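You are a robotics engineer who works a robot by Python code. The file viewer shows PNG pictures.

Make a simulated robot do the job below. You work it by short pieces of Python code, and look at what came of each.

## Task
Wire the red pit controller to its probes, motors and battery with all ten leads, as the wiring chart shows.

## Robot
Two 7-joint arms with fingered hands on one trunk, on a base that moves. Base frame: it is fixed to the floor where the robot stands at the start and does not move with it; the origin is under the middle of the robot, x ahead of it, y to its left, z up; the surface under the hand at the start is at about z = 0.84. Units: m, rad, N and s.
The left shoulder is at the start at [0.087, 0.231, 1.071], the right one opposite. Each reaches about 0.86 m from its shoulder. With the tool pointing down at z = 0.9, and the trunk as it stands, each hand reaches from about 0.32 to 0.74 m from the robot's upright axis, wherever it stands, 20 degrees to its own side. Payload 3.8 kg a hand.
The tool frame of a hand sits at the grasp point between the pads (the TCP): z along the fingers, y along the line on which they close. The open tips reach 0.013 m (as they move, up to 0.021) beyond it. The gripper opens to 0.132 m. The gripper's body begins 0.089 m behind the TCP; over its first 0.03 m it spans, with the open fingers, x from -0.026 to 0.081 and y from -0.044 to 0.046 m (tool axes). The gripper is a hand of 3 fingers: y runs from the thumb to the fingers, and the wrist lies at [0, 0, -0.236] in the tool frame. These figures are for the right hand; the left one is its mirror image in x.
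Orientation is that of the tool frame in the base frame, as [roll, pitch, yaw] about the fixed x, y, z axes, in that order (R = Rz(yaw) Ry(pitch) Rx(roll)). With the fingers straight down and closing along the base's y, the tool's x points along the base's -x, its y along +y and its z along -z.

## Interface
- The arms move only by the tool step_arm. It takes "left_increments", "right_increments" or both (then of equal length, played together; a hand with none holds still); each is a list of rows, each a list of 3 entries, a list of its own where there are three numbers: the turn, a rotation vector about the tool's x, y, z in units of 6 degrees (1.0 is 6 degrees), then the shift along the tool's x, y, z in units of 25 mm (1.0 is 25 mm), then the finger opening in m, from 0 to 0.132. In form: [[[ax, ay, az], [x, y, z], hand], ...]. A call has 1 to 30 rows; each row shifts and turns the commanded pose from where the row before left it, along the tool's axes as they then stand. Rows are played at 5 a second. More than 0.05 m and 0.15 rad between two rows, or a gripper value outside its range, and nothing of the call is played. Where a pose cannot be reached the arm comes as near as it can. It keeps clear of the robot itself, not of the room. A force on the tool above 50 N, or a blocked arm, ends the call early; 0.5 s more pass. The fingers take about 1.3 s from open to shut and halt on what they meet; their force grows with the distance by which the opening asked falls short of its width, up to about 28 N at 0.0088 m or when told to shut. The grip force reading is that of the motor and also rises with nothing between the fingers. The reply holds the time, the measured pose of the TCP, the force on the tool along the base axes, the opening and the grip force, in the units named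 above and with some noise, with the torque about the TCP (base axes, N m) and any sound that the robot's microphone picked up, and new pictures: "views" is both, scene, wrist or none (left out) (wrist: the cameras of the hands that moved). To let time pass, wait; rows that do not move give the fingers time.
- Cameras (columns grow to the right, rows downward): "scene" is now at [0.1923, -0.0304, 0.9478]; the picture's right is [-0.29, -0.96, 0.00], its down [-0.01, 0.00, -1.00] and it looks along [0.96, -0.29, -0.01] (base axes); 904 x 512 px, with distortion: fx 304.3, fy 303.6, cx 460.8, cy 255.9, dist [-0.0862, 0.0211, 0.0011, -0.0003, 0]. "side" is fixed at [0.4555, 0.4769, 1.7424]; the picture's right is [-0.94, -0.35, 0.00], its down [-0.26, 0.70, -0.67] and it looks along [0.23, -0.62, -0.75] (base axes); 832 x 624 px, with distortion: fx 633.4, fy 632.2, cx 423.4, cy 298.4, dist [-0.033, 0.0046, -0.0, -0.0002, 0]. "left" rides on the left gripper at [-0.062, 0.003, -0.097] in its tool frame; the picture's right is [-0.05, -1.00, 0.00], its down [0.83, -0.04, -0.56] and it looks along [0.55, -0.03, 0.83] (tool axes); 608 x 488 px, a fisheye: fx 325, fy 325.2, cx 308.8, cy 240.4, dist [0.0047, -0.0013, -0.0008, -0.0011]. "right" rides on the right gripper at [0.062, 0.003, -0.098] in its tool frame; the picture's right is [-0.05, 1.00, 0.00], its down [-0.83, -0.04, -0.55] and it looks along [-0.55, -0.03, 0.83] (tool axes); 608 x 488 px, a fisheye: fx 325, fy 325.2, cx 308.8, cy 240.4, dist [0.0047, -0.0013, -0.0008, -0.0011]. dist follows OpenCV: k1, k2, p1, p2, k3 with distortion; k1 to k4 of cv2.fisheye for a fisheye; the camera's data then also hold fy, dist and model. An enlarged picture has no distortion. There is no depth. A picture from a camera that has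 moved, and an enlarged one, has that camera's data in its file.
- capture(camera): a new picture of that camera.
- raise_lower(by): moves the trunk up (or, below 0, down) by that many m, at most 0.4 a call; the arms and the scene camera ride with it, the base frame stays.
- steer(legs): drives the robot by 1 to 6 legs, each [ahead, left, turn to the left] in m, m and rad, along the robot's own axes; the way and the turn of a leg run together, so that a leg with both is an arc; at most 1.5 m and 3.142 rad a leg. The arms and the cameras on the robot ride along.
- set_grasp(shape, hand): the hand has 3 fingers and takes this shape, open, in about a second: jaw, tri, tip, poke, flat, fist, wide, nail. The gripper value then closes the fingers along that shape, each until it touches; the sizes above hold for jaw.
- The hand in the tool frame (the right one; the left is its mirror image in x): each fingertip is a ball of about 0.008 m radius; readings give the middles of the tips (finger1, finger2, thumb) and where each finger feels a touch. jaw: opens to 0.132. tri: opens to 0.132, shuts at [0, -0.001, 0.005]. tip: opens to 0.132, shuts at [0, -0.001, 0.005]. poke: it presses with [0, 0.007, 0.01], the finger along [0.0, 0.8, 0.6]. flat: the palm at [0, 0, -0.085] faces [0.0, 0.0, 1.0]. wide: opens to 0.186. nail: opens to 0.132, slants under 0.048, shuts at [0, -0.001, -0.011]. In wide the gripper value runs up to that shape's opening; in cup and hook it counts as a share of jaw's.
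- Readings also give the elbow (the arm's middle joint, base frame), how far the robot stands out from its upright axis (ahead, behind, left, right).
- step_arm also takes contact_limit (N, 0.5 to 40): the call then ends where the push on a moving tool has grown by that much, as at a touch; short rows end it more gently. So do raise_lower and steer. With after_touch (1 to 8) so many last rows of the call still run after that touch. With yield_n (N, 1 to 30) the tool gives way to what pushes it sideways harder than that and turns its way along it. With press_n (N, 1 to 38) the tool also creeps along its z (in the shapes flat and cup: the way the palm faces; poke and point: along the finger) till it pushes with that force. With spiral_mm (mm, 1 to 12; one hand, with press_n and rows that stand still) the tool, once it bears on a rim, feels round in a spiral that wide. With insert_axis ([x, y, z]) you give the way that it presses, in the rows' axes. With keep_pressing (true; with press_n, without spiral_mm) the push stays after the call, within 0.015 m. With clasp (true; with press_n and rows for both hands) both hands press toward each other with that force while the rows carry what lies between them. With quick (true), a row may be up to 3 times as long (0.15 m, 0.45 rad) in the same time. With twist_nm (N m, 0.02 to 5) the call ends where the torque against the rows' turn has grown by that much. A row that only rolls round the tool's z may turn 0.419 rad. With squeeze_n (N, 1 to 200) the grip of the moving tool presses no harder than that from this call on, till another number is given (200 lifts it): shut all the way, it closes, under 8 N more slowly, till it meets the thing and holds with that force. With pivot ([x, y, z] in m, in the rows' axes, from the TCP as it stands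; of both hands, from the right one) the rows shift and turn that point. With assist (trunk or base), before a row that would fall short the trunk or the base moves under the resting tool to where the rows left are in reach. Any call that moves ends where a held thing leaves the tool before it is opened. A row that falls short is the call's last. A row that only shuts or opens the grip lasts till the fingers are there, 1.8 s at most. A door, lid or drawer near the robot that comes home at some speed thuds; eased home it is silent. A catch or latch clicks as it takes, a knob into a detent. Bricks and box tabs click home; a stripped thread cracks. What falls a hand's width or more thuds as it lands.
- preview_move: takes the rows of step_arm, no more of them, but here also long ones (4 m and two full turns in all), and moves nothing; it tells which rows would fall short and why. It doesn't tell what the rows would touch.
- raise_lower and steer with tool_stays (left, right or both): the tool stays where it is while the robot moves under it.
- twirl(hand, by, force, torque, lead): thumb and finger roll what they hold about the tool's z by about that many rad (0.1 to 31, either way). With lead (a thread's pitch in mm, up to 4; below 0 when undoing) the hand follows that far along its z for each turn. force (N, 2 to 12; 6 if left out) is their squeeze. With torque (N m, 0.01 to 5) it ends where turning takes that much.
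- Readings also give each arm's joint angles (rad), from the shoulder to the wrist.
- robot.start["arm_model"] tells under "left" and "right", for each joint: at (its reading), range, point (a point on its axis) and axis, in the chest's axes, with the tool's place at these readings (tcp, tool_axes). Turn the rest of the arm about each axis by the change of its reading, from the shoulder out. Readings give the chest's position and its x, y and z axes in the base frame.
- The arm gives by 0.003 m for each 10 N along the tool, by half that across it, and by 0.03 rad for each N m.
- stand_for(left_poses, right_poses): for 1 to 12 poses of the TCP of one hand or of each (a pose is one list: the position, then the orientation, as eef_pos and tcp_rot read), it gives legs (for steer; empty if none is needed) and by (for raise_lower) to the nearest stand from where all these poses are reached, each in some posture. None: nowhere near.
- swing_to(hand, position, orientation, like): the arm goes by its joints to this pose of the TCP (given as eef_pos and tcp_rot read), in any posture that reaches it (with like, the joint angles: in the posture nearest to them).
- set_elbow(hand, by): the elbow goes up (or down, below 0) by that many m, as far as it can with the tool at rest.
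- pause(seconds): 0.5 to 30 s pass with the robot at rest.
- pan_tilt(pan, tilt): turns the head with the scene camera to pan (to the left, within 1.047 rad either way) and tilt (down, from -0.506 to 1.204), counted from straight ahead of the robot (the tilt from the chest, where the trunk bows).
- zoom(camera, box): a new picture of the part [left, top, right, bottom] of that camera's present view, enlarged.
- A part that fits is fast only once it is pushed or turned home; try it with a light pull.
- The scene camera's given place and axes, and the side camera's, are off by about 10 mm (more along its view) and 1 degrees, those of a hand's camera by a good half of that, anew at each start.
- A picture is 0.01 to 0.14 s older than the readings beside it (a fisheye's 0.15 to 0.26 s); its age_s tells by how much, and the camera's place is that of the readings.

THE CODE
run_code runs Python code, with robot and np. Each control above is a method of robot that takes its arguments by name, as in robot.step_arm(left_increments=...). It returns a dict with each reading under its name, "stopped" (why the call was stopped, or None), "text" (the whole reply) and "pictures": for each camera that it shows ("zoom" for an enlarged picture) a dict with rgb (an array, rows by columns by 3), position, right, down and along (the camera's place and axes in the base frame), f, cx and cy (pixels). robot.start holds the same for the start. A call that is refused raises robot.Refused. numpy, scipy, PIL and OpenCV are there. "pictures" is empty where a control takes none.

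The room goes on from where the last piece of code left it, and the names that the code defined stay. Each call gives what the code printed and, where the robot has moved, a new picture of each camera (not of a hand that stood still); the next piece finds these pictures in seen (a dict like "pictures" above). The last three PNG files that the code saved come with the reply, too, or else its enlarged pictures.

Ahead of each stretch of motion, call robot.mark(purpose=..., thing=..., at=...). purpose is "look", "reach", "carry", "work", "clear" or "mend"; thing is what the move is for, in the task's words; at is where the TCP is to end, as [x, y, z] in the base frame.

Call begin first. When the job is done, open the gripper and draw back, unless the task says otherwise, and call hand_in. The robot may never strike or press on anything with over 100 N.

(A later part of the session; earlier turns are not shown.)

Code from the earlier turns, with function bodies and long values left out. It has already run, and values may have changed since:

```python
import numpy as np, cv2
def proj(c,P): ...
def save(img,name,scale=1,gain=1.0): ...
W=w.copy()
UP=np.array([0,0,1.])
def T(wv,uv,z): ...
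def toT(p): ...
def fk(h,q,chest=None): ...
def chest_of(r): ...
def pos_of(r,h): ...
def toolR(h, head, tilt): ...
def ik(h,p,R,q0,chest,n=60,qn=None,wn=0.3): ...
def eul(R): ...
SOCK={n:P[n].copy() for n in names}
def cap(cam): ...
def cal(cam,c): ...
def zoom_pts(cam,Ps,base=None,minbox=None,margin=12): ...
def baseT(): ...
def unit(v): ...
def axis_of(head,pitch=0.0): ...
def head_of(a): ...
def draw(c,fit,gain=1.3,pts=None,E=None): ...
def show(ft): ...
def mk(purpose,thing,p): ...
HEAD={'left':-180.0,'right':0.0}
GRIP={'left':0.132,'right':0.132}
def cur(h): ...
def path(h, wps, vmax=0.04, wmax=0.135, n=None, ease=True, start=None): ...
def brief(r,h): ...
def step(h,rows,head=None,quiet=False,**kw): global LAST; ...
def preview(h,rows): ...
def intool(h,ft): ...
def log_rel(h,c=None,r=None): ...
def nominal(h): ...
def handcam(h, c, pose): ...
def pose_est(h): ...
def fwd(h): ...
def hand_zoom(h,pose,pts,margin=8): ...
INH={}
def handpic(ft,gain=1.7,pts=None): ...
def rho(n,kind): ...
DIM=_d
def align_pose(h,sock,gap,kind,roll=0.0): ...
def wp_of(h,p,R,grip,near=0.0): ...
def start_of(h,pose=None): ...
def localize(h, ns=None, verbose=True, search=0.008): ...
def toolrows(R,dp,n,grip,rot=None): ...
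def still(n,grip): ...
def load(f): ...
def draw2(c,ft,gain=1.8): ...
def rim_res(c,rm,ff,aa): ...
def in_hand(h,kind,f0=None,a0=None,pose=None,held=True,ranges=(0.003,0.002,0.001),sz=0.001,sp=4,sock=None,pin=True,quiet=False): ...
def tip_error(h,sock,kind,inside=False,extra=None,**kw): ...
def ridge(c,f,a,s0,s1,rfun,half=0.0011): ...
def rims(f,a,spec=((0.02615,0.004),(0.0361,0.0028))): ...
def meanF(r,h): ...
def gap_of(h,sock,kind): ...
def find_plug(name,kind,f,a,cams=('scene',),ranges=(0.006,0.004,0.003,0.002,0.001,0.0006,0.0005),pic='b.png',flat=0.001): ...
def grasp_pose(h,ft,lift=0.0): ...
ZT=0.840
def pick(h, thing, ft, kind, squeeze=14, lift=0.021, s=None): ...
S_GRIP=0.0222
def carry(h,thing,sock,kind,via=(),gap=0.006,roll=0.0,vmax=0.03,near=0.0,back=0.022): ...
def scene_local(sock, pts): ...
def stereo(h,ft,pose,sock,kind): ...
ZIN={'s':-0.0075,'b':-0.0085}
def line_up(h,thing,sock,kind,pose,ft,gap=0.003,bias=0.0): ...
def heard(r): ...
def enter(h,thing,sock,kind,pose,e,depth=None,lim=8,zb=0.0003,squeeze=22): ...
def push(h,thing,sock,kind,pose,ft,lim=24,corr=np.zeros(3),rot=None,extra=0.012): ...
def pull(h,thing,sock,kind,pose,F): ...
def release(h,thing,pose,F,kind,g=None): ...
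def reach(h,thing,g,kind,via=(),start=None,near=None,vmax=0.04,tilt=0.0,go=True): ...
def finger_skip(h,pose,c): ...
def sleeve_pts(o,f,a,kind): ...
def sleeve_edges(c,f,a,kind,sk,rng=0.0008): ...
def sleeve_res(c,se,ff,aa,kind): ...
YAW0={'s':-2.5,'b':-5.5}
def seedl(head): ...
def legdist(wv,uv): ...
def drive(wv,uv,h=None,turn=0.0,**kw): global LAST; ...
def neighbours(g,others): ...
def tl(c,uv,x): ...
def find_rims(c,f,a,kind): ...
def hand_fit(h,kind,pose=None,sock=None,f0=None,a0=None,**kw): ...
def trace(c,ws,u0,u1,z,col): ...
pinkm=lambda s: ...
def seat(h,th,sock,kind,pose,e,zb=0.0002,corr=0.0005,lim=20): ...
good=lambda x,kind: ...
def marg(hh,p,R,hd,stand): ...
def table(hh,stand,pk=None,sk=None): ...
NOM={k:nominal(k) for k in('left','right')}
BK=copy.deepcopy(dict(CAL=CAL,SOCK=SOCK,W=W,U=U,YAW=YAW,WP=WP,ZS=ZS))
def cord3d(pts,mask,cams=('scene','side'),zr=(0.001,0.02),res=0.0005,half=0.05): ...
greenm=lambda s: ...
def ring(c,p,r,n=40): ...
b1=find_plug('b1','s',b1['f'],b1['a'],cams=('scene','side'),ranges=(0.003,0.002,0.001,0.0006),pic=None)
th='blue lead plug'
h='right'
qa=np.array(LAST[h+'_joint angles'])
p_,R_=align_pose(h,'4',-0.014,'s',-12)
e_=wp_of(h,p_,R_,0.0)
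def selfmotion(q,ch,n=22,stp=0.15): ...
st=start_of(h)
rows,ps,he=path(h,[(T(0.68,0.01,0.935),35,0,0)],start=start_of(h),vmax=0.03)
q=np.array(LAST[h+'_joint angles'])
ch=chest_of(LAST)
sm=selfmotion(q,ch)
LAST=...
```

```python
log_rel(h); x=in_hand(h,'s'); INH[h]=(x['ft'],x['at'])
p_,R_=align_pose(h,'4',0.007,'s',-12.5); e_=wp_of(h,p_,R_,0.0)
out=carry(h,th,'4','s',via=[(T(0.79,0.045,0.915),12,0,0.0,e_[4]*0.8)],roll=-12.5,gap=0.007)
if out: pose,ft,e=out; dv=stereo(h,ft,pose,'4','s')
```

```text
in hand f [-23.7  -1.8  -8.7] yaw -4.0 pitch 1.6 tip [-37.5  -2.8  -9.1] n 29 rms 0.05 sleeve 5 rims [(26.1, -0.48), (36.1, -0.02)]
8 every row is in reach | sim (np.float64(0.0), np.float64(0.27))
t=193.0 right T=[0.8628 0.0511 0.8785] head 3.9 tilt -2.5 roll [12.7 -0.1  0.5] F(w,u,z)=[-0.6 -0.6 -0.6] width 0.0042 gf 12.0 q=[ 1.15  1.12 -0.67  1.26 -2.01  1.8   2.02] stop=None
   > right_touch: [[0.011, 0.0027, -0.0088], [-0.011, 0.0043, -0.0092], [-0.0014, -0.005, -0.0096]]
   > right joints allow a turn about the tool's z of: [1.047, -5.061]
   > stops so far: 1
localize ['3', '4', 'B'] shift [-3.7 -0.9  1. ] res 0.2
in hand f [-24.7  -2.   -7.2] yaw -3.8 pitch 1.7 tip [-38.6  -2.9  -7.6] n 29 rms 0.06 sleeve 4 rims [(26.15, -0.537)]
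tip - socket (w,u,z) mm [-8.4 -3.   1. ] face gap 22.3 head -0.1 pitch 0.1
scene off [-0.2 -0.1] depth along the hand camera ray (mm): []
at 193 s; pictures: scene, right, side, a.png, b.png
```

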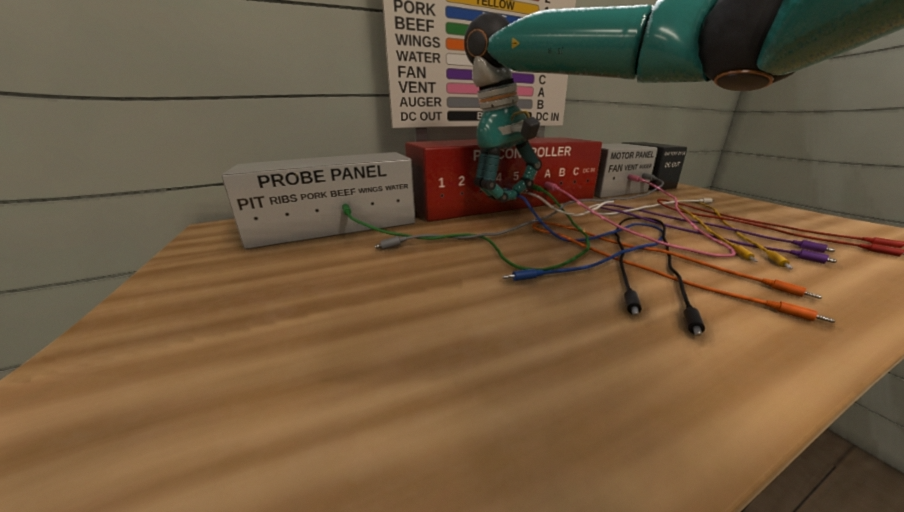

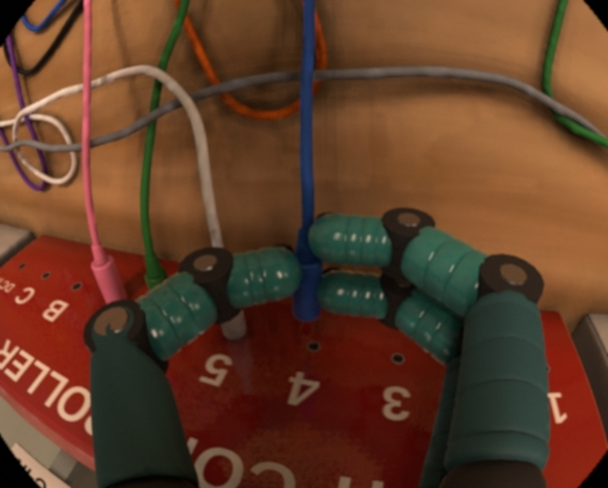

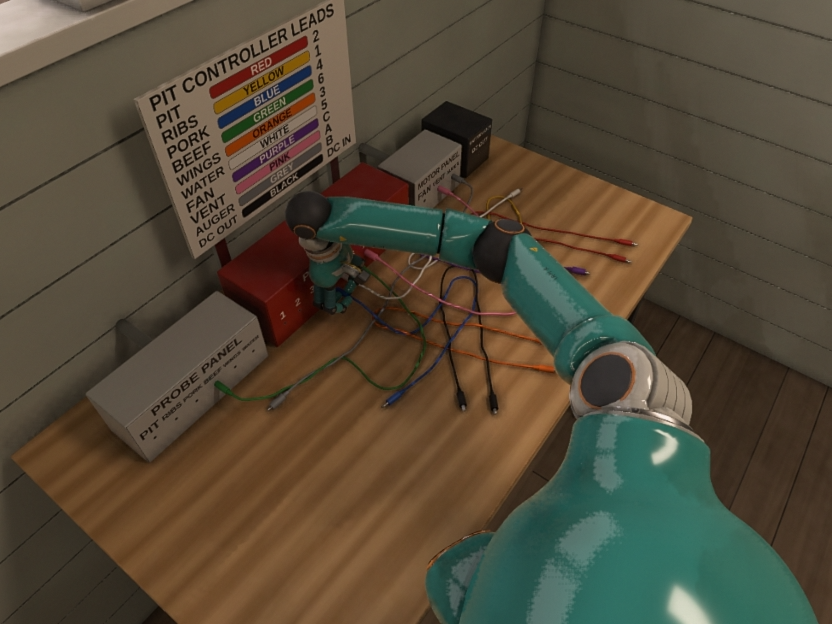

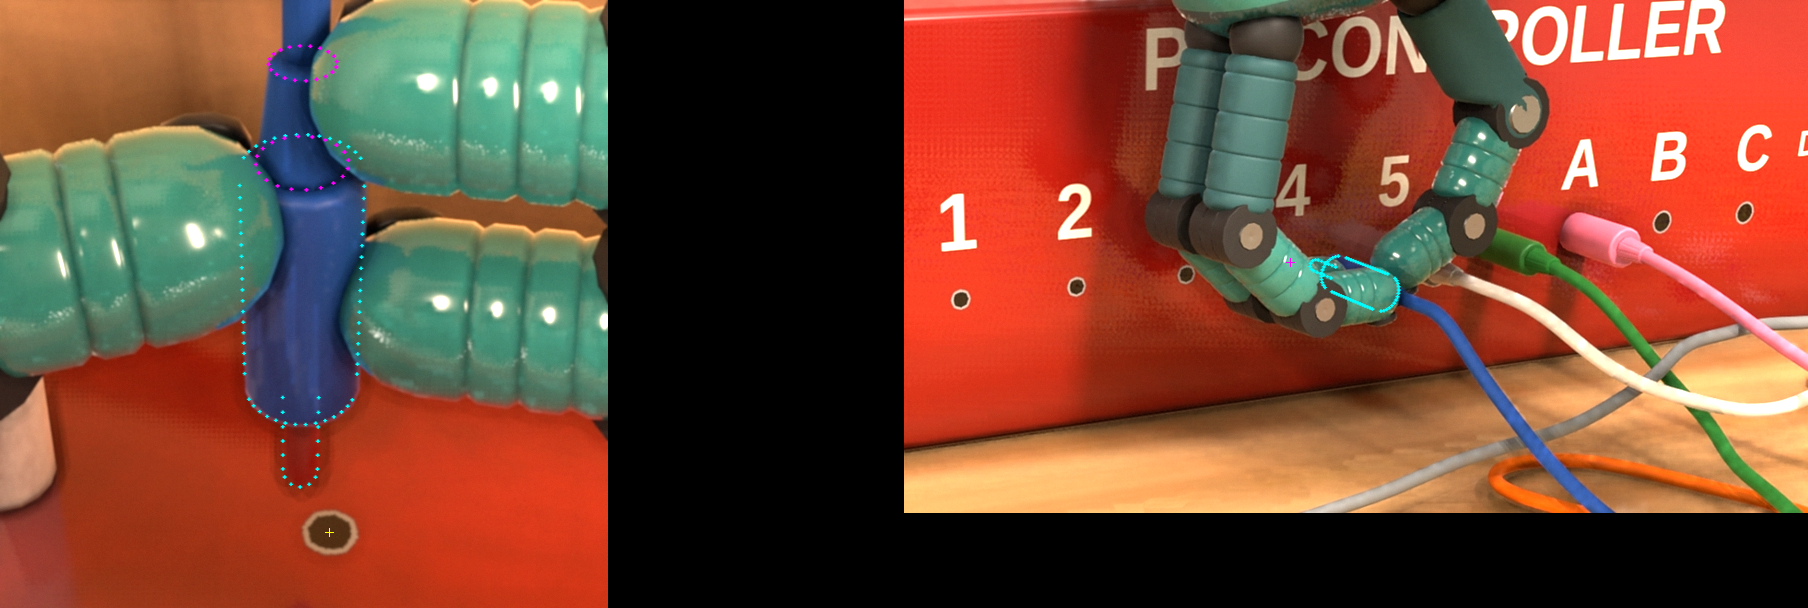

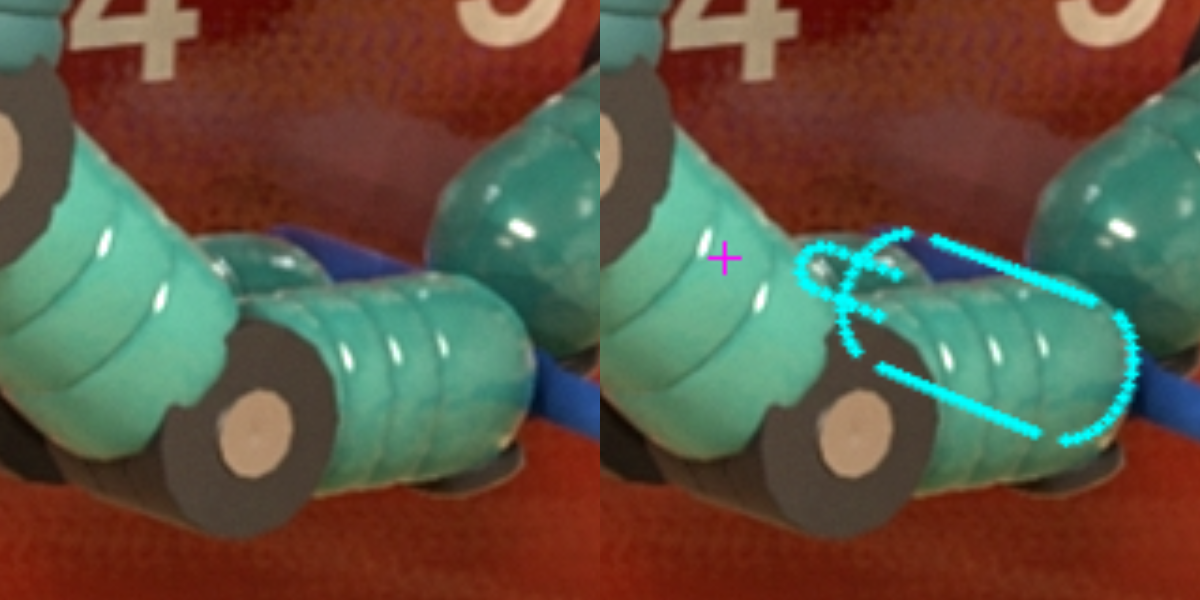

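```python
SOCK={n:v.copy() for n,v in BK['SOCK'].items()}; W,U,YAW,WP,ZS=BK['W'],BK['U'],BK['YAW'],BK['WP'],BK['ZS']
s8=open('lib8.py').read(); i0=s8.index('def localize'); i1=s8.index('def tip_error'); src=s8[i0:i1].replace('[.0008]*3+[.0012]*3','[.0014]*3+[.0018]*3').replace("[(n,np.round(f['off']*1e3,1).tolist()) for n,_,f in obs]","[n for n,_,f in obs]")
open('lib20.py','w').write(src); exec(src)
pose,ft,e=tip_error(h,'4','s'); INH[h]=(ft['ft'],ft['at'])
pose,ft,e=line_up(h,th,'4','s',pose,ft,gap=0.0035); dv=stereo(h,ft,pose,'4','s')
```

```text
localize ['3', '4', 'B', 'C', 'DCIN'] shift [-1.4  0.2  1. ] res 0.1
in hand f [-24.4  -2.   -7.5] yaw -3.8 pitch 1.5 tip [-38.2  -2.9  -7.8] n 29 rms 0.05 sleeve 4 rims [(26.15, -0.545)]
tip - socket (w,u,z) mm [-9.2 -2.9  1.6] face gap 23.1 head -0.1 pitch -0.1
localize ['3', 'B', 'C', 'DCIN'] shift [-0.3  0.5 -0.1] res 0.1
in hand f [-23.6  -1.8  -8.2] yaw -3.6 pitch 1.1 tip [-37.5  -2.7  -8.5] n 28 rms 0.04 sleeve 4 rims [(26.05, -0.528), (36.15, -0.017)]
tip - socket (w,u,z) mm [-1.6  0.5 -1. ] face gap 15.5 head 0.1 pitch -0.4
scene off [-2.6 -0.5] depth along the hand camera ray (mm): [1.7 2.5]
at 194 s; pictures: scene, right, side, a.png, b.png
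```

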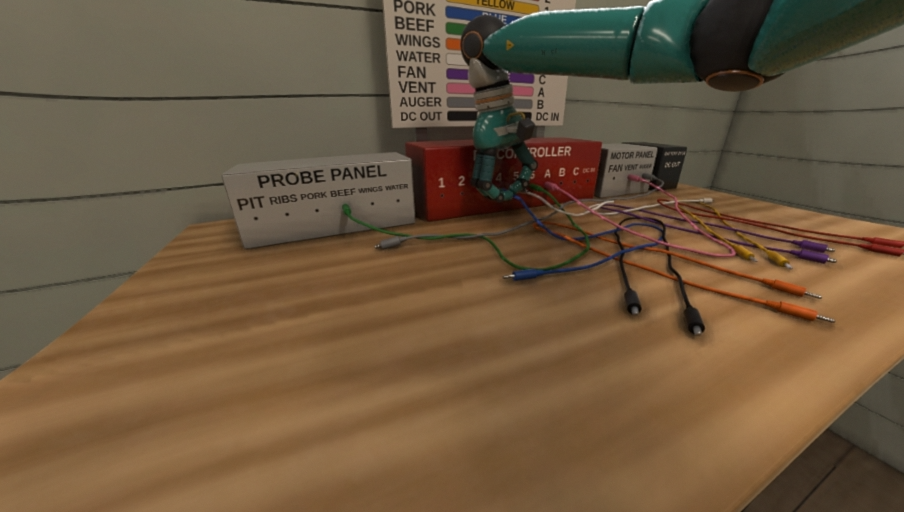

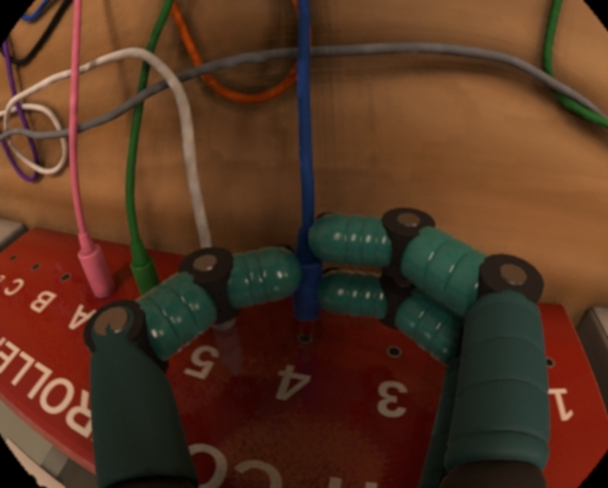

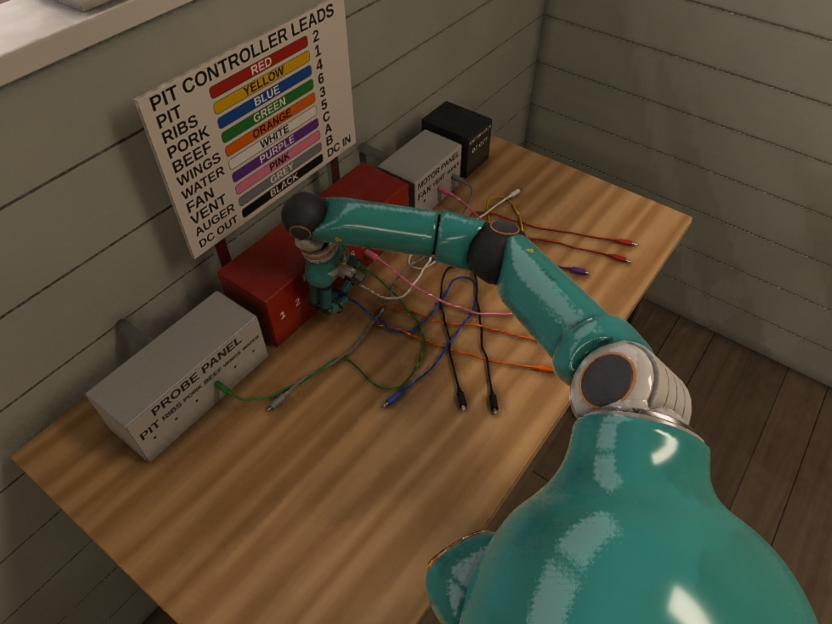

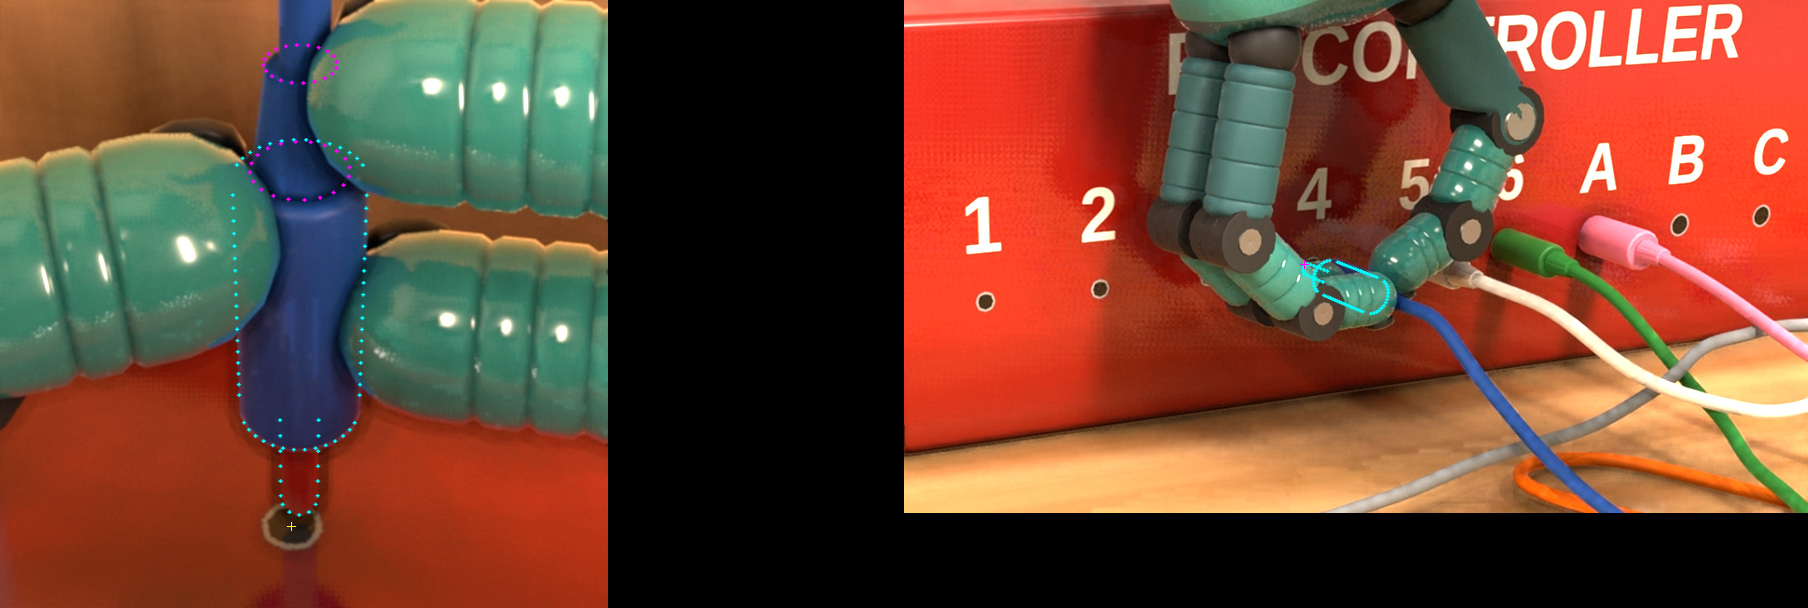

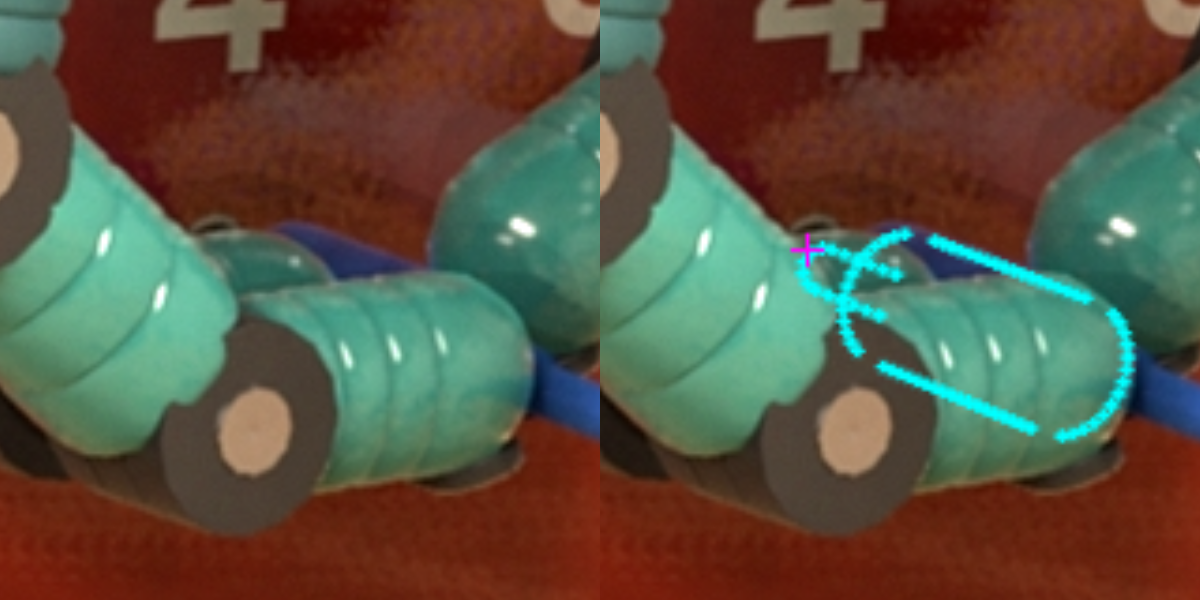

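```python
ok,pose,ft,F=seat(h,th,'4','s',pose,np.array([-0.0014,0.0005,-0.0008]),zb=0.0001)
```

```text
entered: F [-2.8 -1.1 -0.8] tq [ 0.02  0.04 -0.04] gf 22.3 [] 
localize ['1', 'B', 'C'] shift [2.  0.7 0.6] res 0.1
in hand f [-23.2  -2.2  -8.3] yaw -4.6 pitch 2.0 tip [-37.   -3.3  -8.8] n 13 rms 0.09 sleeve 5 rims [(26.15, -0.556)]
tip - socket (w,u,z) mm [ 6.9 -0.   0. ] face gap 7.0 head -0.9 pitch 0.8
pushed: F [-7.4 -1.4  1.2] tq [ 0.01 -0.09  0.02] gf 21.8 ['heard: snap'] stopped in row 9 (right hand): the force on the tool changed [[0.0104, 0.0027, -0.0066], [-0.0114, 0.0036, -0.0086], [-0.0013, -0.0051, -0.0082]]
localize ['1', 'B', 'C'] shift [1.4 0.8 0. ] res 0.1
in hand f [-22.5  -2.2  -8.5] yaw -4.5 pitch 2.9 tip [-36.3  -3.3  -9.2] n 15 rms 0.04 sleeve 5 rims [(26.0, -0.533), (36.2, -0.021)]
tip - socket (w,u,z) mm [13.9  0.1  0.4] face gap 0.0 head -0.4 pitch 1.4
pull F [ 5.6 -2.6 -0.2] gap -0.2 []
HOLDS
at 199 s; pictures: scene, right, side, a.png
```

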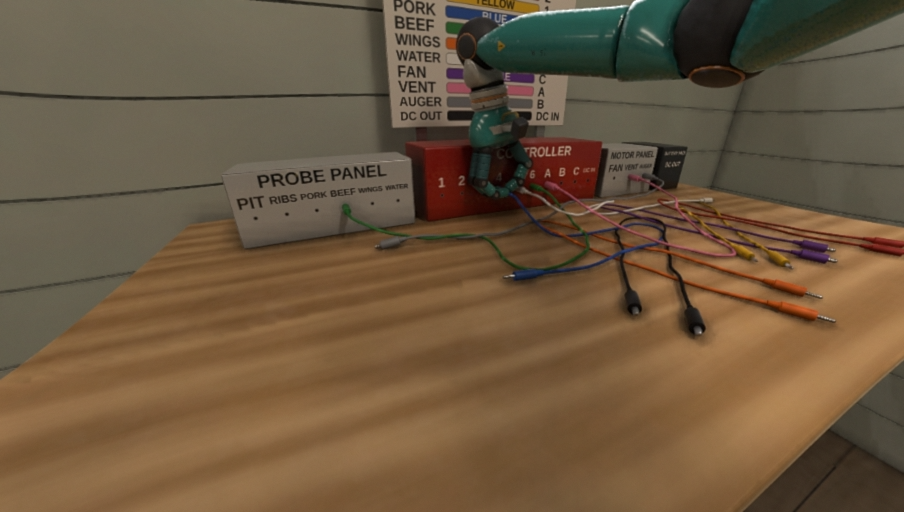

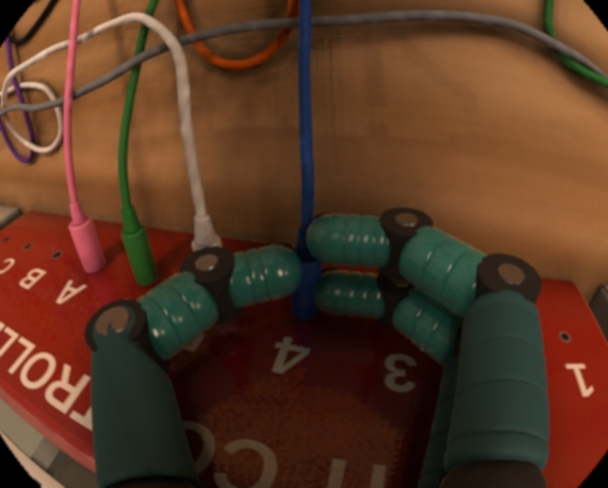

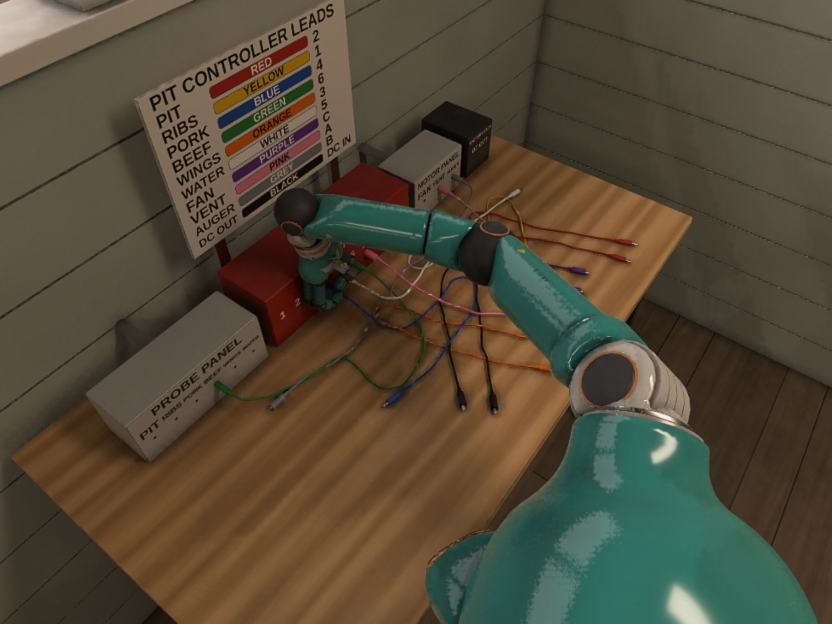

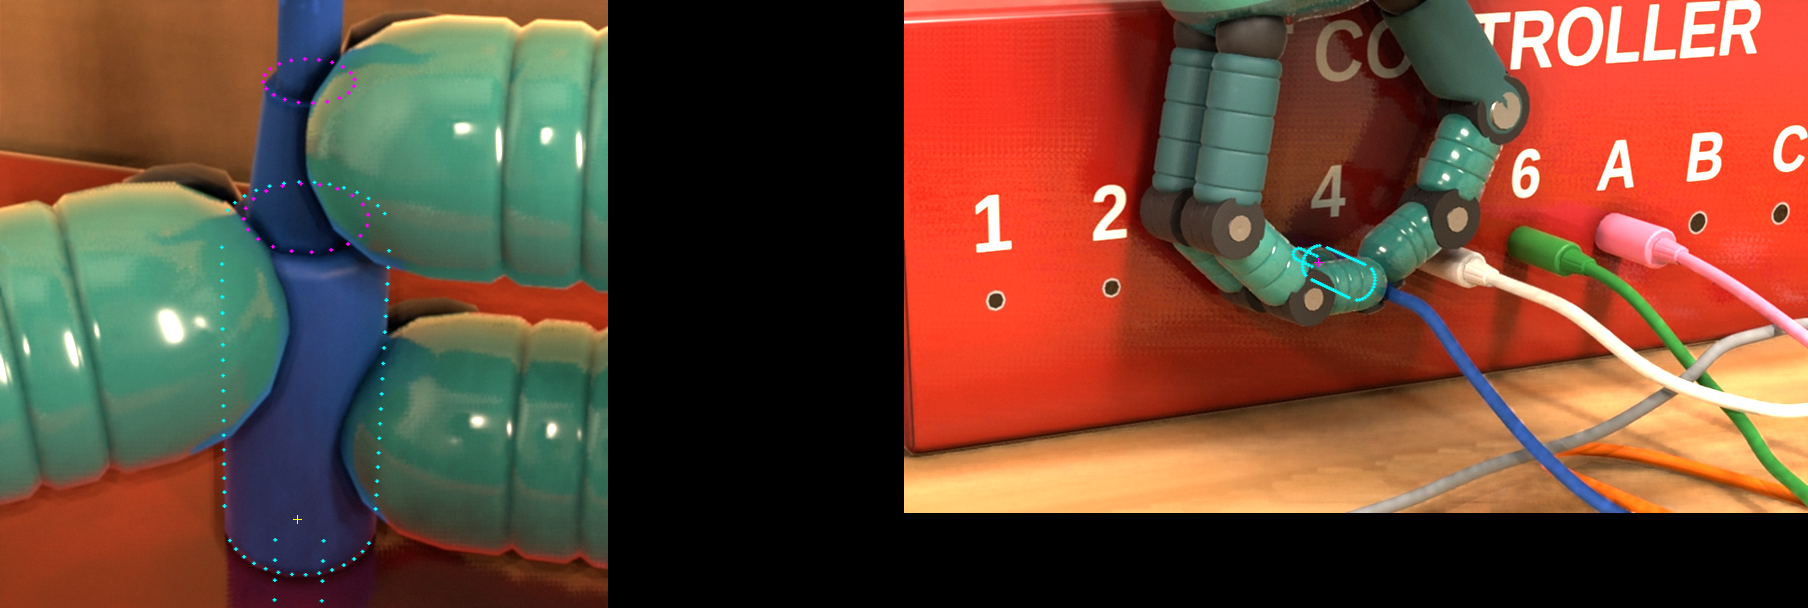

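```python
s15=open('lib15.py').read(); src=s15[s15.index('def pull'):].replace('/1900+0.001','/2100+0.0007'); open('lib21.py','w').write(src); exec(src)
src='''
def beside(g_,pts,xs=np.arange(0.004,-0.05,-0.006)):
    a=axis_of(head_of(g_['a'])[0]); l=np.cross(UP,a); x_=(pts-g_['f'])@a; y_=(pts-g_['f'])@l; z_=pts[:,2]-ZT
    for sg in(1,-1):
        s=''
        for xx in xs:
            m=(abs(x_-xx)<0.001)&(y_*sg>0)&(abs(y_)<0.06)
            if m.sum()>5: s+=' [x%.0f y%.0f z%.0f]'%(xx*1e3,np.median(y_[m])*1e3,np.median(z_[m])*1e3)
        print('left ' if sg>0 else 'right',s)
def around(g_,r=0.06):
    m=g_['f']-g_['a']*0.02; return [m+W*a+U*b for a in(-r,r) for b in(-r,r)]
def look_at(g_,name='c.png',r=0.045,cams=('scene','side')):
    ims=[]
    for c_ in cams:
        z=cal(c_,zoom_pts(c_,around(g_,r))); im=draw(z,g_,1.4); ims.append(cv2.resize(im,None,fx=520/im.shape[0],fy=520/im.shape[0]))
    save(np.hstack(ims),name)
'''
open('lib22.py','w').write(src); exec(src)
b1=find_plug('b1','s',b1['f'],b1['a'],cams=('scene','side'),ranges=(0.004,0.003,0.002,0.001,0.0006),pic=None)
beside(b1,cord3d(around(b1),greenm)); look_at(b1)
```

```text
b1 f(T)=[0.6777 0.1673 0.8457] head 79.3 pitch -0.1 n=118 rms=0.04
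left  
right  [x-2 y-53 z11] [x-8 y-44 z3] [x-14 y-27 z3] [x-20 y-20 z3] [x-26 y-17 z3] [x-32 y-12 z4] [x-38 y-11 z4] [x-44 y-11 z3]
at 199 s; pictures: c.png
```

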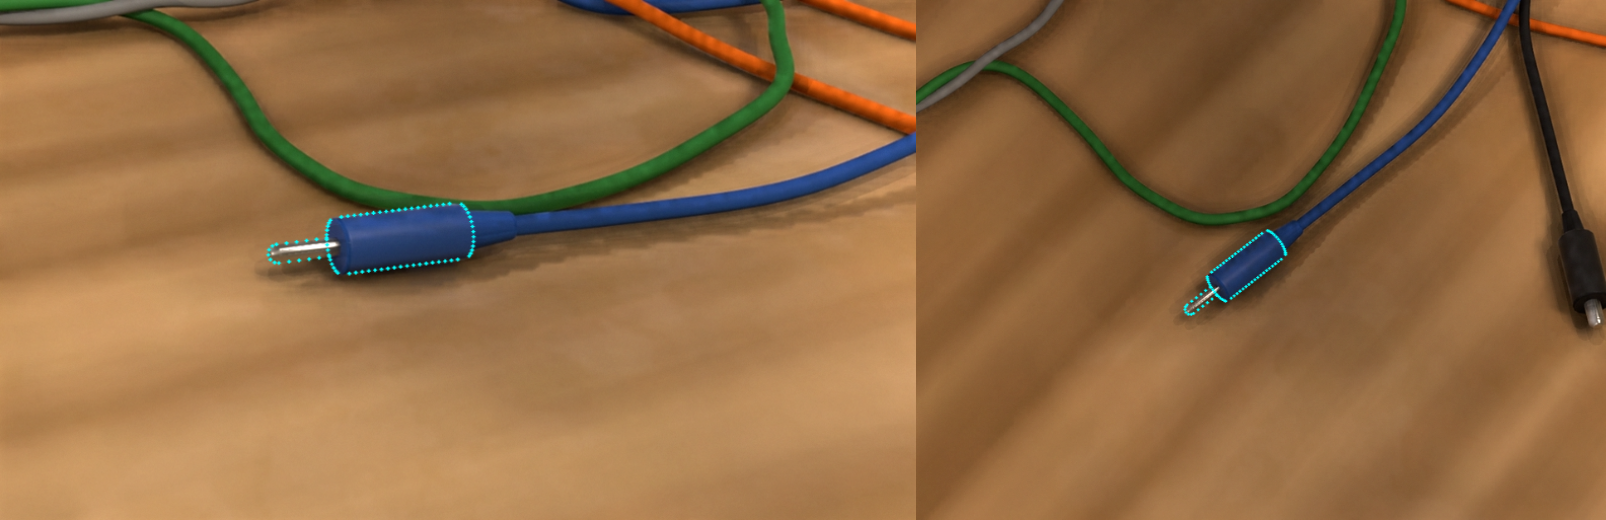

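```python
src='''
def can_reach(h,sk,kind,ro,stand=None):
    sv=INH.get(h); INH[h]=(fwd(h)*0.0222+np.array([0,-0.003,ZIN[kind]]),unit(fwd(h)+[0,np.radians(YAW0[kind]-1),0]))
    p_,R_=align_pose(h,sk,-DIM[kind]['Lp']-0.011,kind,ro); INH[h]=sv; b=stand or baseT()
    m=marg(h,p_,R_,0,(b[0],b[1],b[2])); return None if m is None else (round(m[0],2),np.round(m[2],2))
def pick2(h,thing,ft,kind,slide=np.zeros(2),g=None,squeeze=12,press=3,lift=0.021,back=0.0):
    # land the nails offset by slide (ahead, toward the fingers), slide them to the grip point, shut, lift
    fw=fwd(h); yaw=(np.arcsin(ft['at'][1])-np.radians(YAW0[kind]))*fw[0]; mid=ft['ft']-ft['at']*S_GRIP; g=g or GRIP[h]
    if abs(yaw)<0.025: yaw=0
    d=np.array([mid[0]+slide[0]*fw[0],mid[1]+0.0013+slide[1]]); dz=ft['ft'][2]+DIM[kind]['rb']+0.003
    mk('reach',thing,ft['f']-ft['a']*S_GRIP-UP*0.008)
    rows=[[[0,0,float(yaw/np.radians(6)/2)],[float(d[0]/0.05),float(d[1]/0.05),float(max(dz-0.003,0)/0.05)],g]]*2+still(1,g)
    if np.any(slide): rows+=[[[0,0,0],[float(-slide[0]*fw[0]/0.05),float(-slide[1]/0.05),0],g]]*2
    r=step(h,rows+still(2,g),press_n=press,quiet=True)
    for _ in range(3):
        if r[h+'_wrist_force'][2]>1.8 or r['stopped']: break
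        r=step(h,still(2,g),press_n=press,quiet=True)
    tc=r.get(h+'_touch'); print('down T',toT(pos_of(r,h)),'F',np.round(toT(np.array(r[h+'_wrist_force'])),1),tc,r['stopped'])
    x=in_hand(h,kind,fw*S_GRIP+np.array([0,-0.002,-0.003-DIM[kind]['rb']]),unit(fw+[0,np.radians(YAW0[kind]),0]),held=False); save(draw2(x['cs'][0],x),'a.png')
    if x['ft'][2]>-0.0015-DIM[kind]['rb'] or abs(abs(x['ft'][0])-S_GRIP)>0.0025 or any(t is not None and abs(t[1])>0.026 for t in (tc or [])): print('CHECK before shutting'); x['ok']=False; return x
    return shut_lift(h,thing,x,kind,squeeze,press,lift,back)
def shut_lift(h,thing,x,kind,squeeze=12,press=3,lift=0.021,back=0.0):
    r=step(h,still(4,0),press_n=press,squeeze_n=squeeze,quiet=True)
    if r[h+'_gripper_force']<0.7*squeeze: r=step(h,still(2,0),press_n=press,quiet=True)
    print('shut: width',r[h+'_width'],'gf',r[h+'_gripper_force'],r.get(h+'_touch'))
    pose=pose_est(h); mk('carry',thing,pose[0]+UP*lift); a=x['a']
    r=step(h,toolrows(pose[1],UP*0.005,1,0)+toolrows(pose[1],UP*(lift-0.005)-a*back,2,0),quiet=True); log_rel(h)
    print('lifted: width',r[h+'_width'],'gf',r[h+'_gripper_force'],'F',np.round(toT(np.array(r[h+'_wrist_force'])),1))
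    x=hand_fit(h,kind); INH[h]=(x['ft'],x['at']); save(draw2(x['cs'][0],x),'a.png'); x['ok']=good(x,kind) and r[h+'_gripper_force']>0.7*squeeze; return x
'''
open('lib23.py','w').write(src); exec(src)
print(baseT(),[(sk,can_reach(h,sk,'s',ro)) for sk,ro in(('PORK',-10),('WINGS',10),('3',-12))])
st,up=release(h,th,pose,F,'s')
ft=reach(h,th,b1,'s',via=[up,(T(0.82,0.075,0.925),16,0,0.018,st[4]*0.6),(T(0.71,0.135,0.91),65,0,0.018)],start=st,near=80,o=0.018,off=b1['a']*0.008)
```

```text
[ 0.2343  0.373  13.3312] [('PORK', (np.float64(0.5), array([ 1.8 ,  0.43, -1.62,  0.54, -1.41,  1.5 ,  2.22]))), ('WINGS', (np.float64(0.77), array([ 1.69,  0.92, -1.53,  1.05, -1.25,  1.24,  2.17]))), ('3', (np.float64(0.6), array([ 1.66,  1.12, -1.59,  1.1 , -1.51,  1.41,  2.08])))]
released, width 0.0155 [] None
13 every row is in reach | sim (np.float64(0.0), np.float64(0.21))
t=202.7 right T=[0.673  0.1529 0.8487] head 81.9 tilt 0.1 roll [ 0.1  0.  -0. ] F(w,u,z)=[ 0.4 -0.5 -0.1] width 0.0175 gf 0.1 q=[ 0.79  1.38 -0.62  2.15 -1.77  1.54  1.29] stop=None
   > right joints allow a turn about the tool's z of: [1.745, -4.189]
   > stops so far: 1
in hand f [-14.5  -1.2   7.8] yaw -2.7 pitch -1.2 tip [-28.4  -1.8   8.1] n 54 rms 0.04 sleeve 10 rims [(26.05, -0.448), (36.15, -0.037)]
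f(T)=[0.6772 0.1675 0.8409] head 79.2 pitch -1.2 n=54 rms=0.04
at 203 s; pictures: scene, right, side, a.png
```

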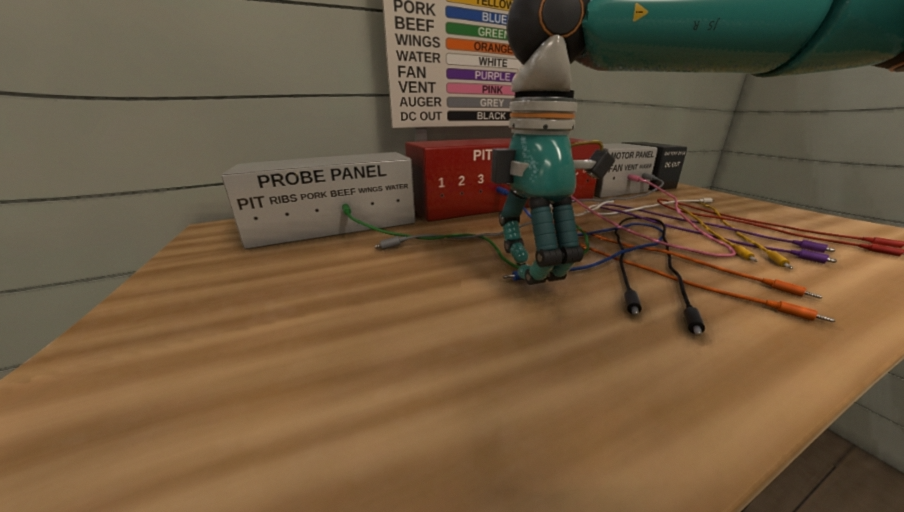

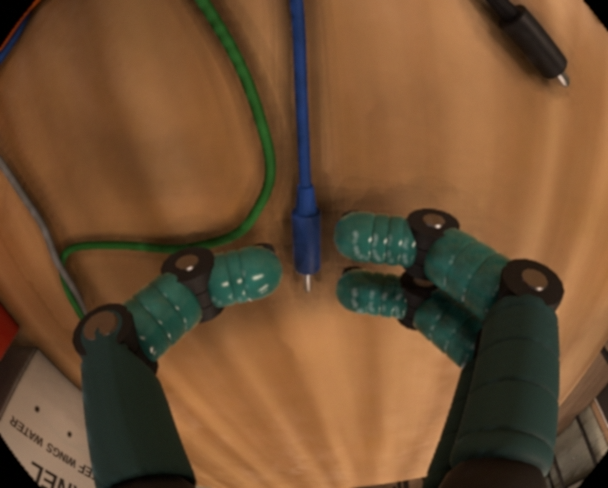

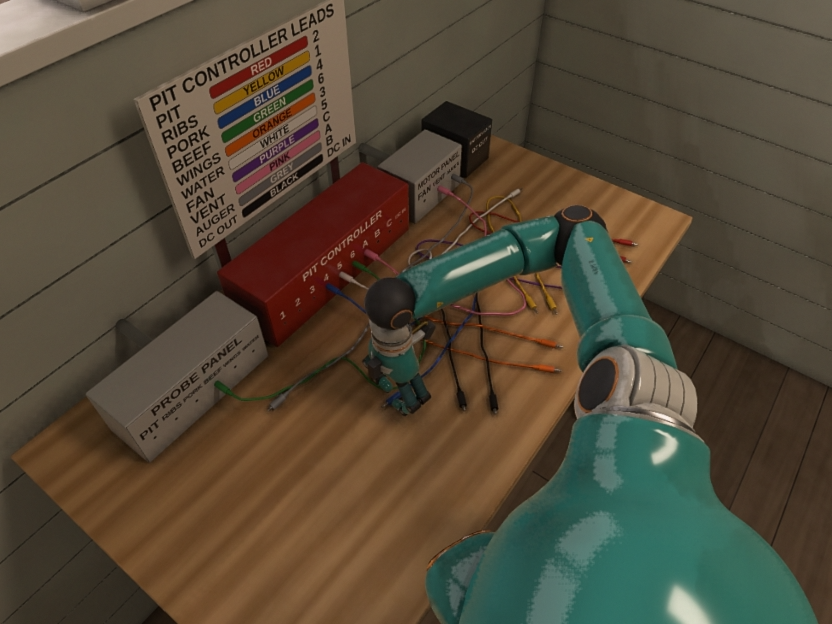

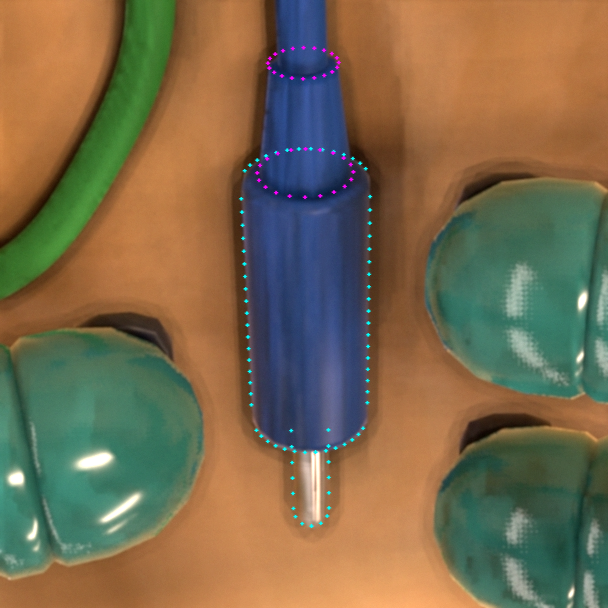

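```python
c=cap(h); pose=pose_est(h); print(toT(pos_of(LAST,h)),toT(c['position']-pose[1]@NOM[h][0]),c.get('age_s'))
for k in range(3):
    pose=pose_est(h); ft=in_hand(h,'s',(b1['f']-pose[0])@pose[1],b1['a']@pose[1],pose,held=False,ranges=(0.004,0.003,0.002,0.001)); print(show(ft),toT(pose[0]))
tp=np.array(LAST[h+'_fingertips']); P_=pose[0]+tp@pose[1].T
s=cal('scene',zoom_pts('scene',list(P_)+[b1['f']])); im=draw(s,b1,1.5)
for q_ in P_:
    for u_ in proj(s,ring(s,q_,0.008)): cv2.circle(im,(int(u_[0]*16),int(u_[1]*16)),20,(255,255,0),-1,cv2.LINE_AA,4)
save(im,'b.png'); save(draw2(ft['cs'][0],ft),'a.png')
```

```text
[0.673  0.1529 0.8487] [0.6749 0.1537 0.8486] 0.231
in hand f [-14.5  -1.2   7.8] yaw -2.7 pitch -1.2 tip [-28.4  -1.8   8.1] n 54 rms 0.04 sleeve 10 rims [(26.05, -0.447), (36.2, -0.037)]
f(T)=[0.6772 0.1675 0.8409] head 79.1 pitch -1.2 n=54 rms=0.04 [0.674  0.1533 0.8487]
in hand f [-14.5  -1.2   7.8] yaw -2.7 pitch -1.3 tip [-28.4  -1.8   8.1] n 55 rms 0.04 sleeve 10 rims [(26.05, -0.449), (36.2, -0.037)]
f(T)=[0.6772 0.1675 0.8409] head 79.2 pitch -1.2 n=55 rms=0.04 [0.674  0.1533 0.8487]
in hand f [-14.5  -1.2   7.8] yaw -2.7 pitch -1.3 tip [-28.4  -1.8   8.1] n 55 rms 0.05 sleeve 10 rims [(26.05, -0.438), (36.2, -0.036)]
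f(T)=[0.6772 0.1675 0.8409] head 79.2 pitch -1.2 n=55 rms=0.05 [0.674  0.1533 0.8487]
at 203 s; pictures: b.png, a.png
```

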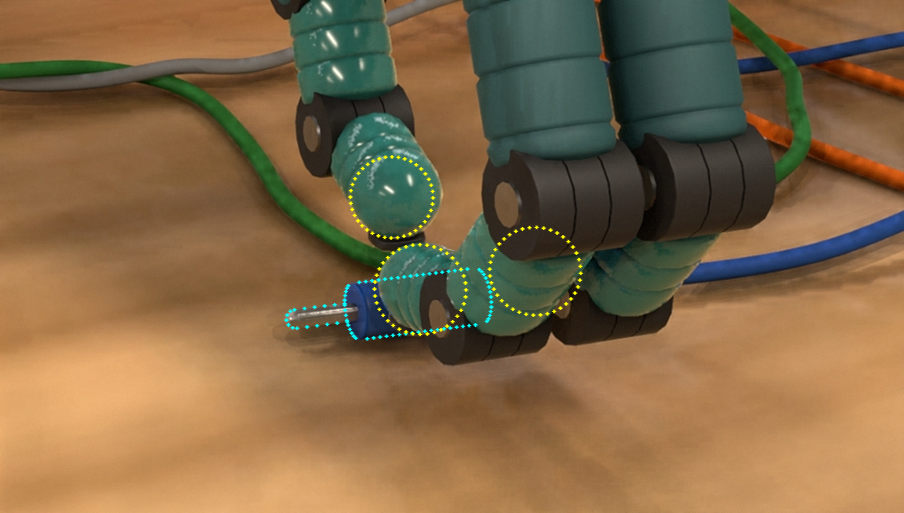

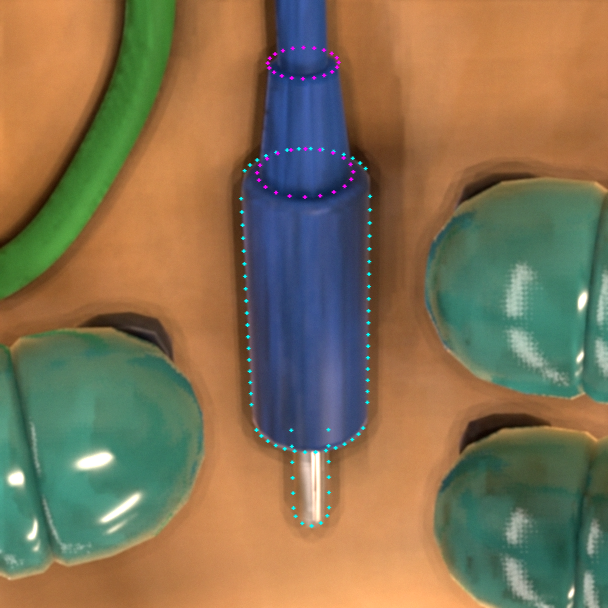

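```python
s16=open('lib16.py').read(); src=s16[s16.index('def reach'):].replace("r=step(h,rows,head=he)","r=step(h,rows+still(1,o),head=he)")
s12=open('lib12.py').read(); src+=s12.replace("r=step(h,rows,head=he)","r=step(h,rows+still(1,0),head=he)")
s14=open('lib14.py').read(); src+=s14.replace("toolrows(pose[1],d,2,0,rot)","toolrows(pose[1],d,2,0,rot)+still(1,0)")
open('lib24.py','w').write(src); exec(src)
ft['ft'][2]=0.0038; ft['at'][2]=0
x=pick2(h,th,ft,'s',slide=np.array([0.0077,0.0]),g=0.018)
```

```text
down T [0.6715 0.1466 0.8373] F [-0.2  1.5  3.4] [[0.0114, 0.0171, -0.0034], [-0.0117, 0.0173, -0.0028], None] None
in hand f [-23.5  -2.2  -6.8] yaw -2.4 pitch -0.1 tip [-37.4  -2.7  -6.8] n 58 rms 0.10 sleeve 10 rims [(26.2, -0.461)]
CHECK before shutting
at 205 s; pictures: scene, right, side, a.png
```

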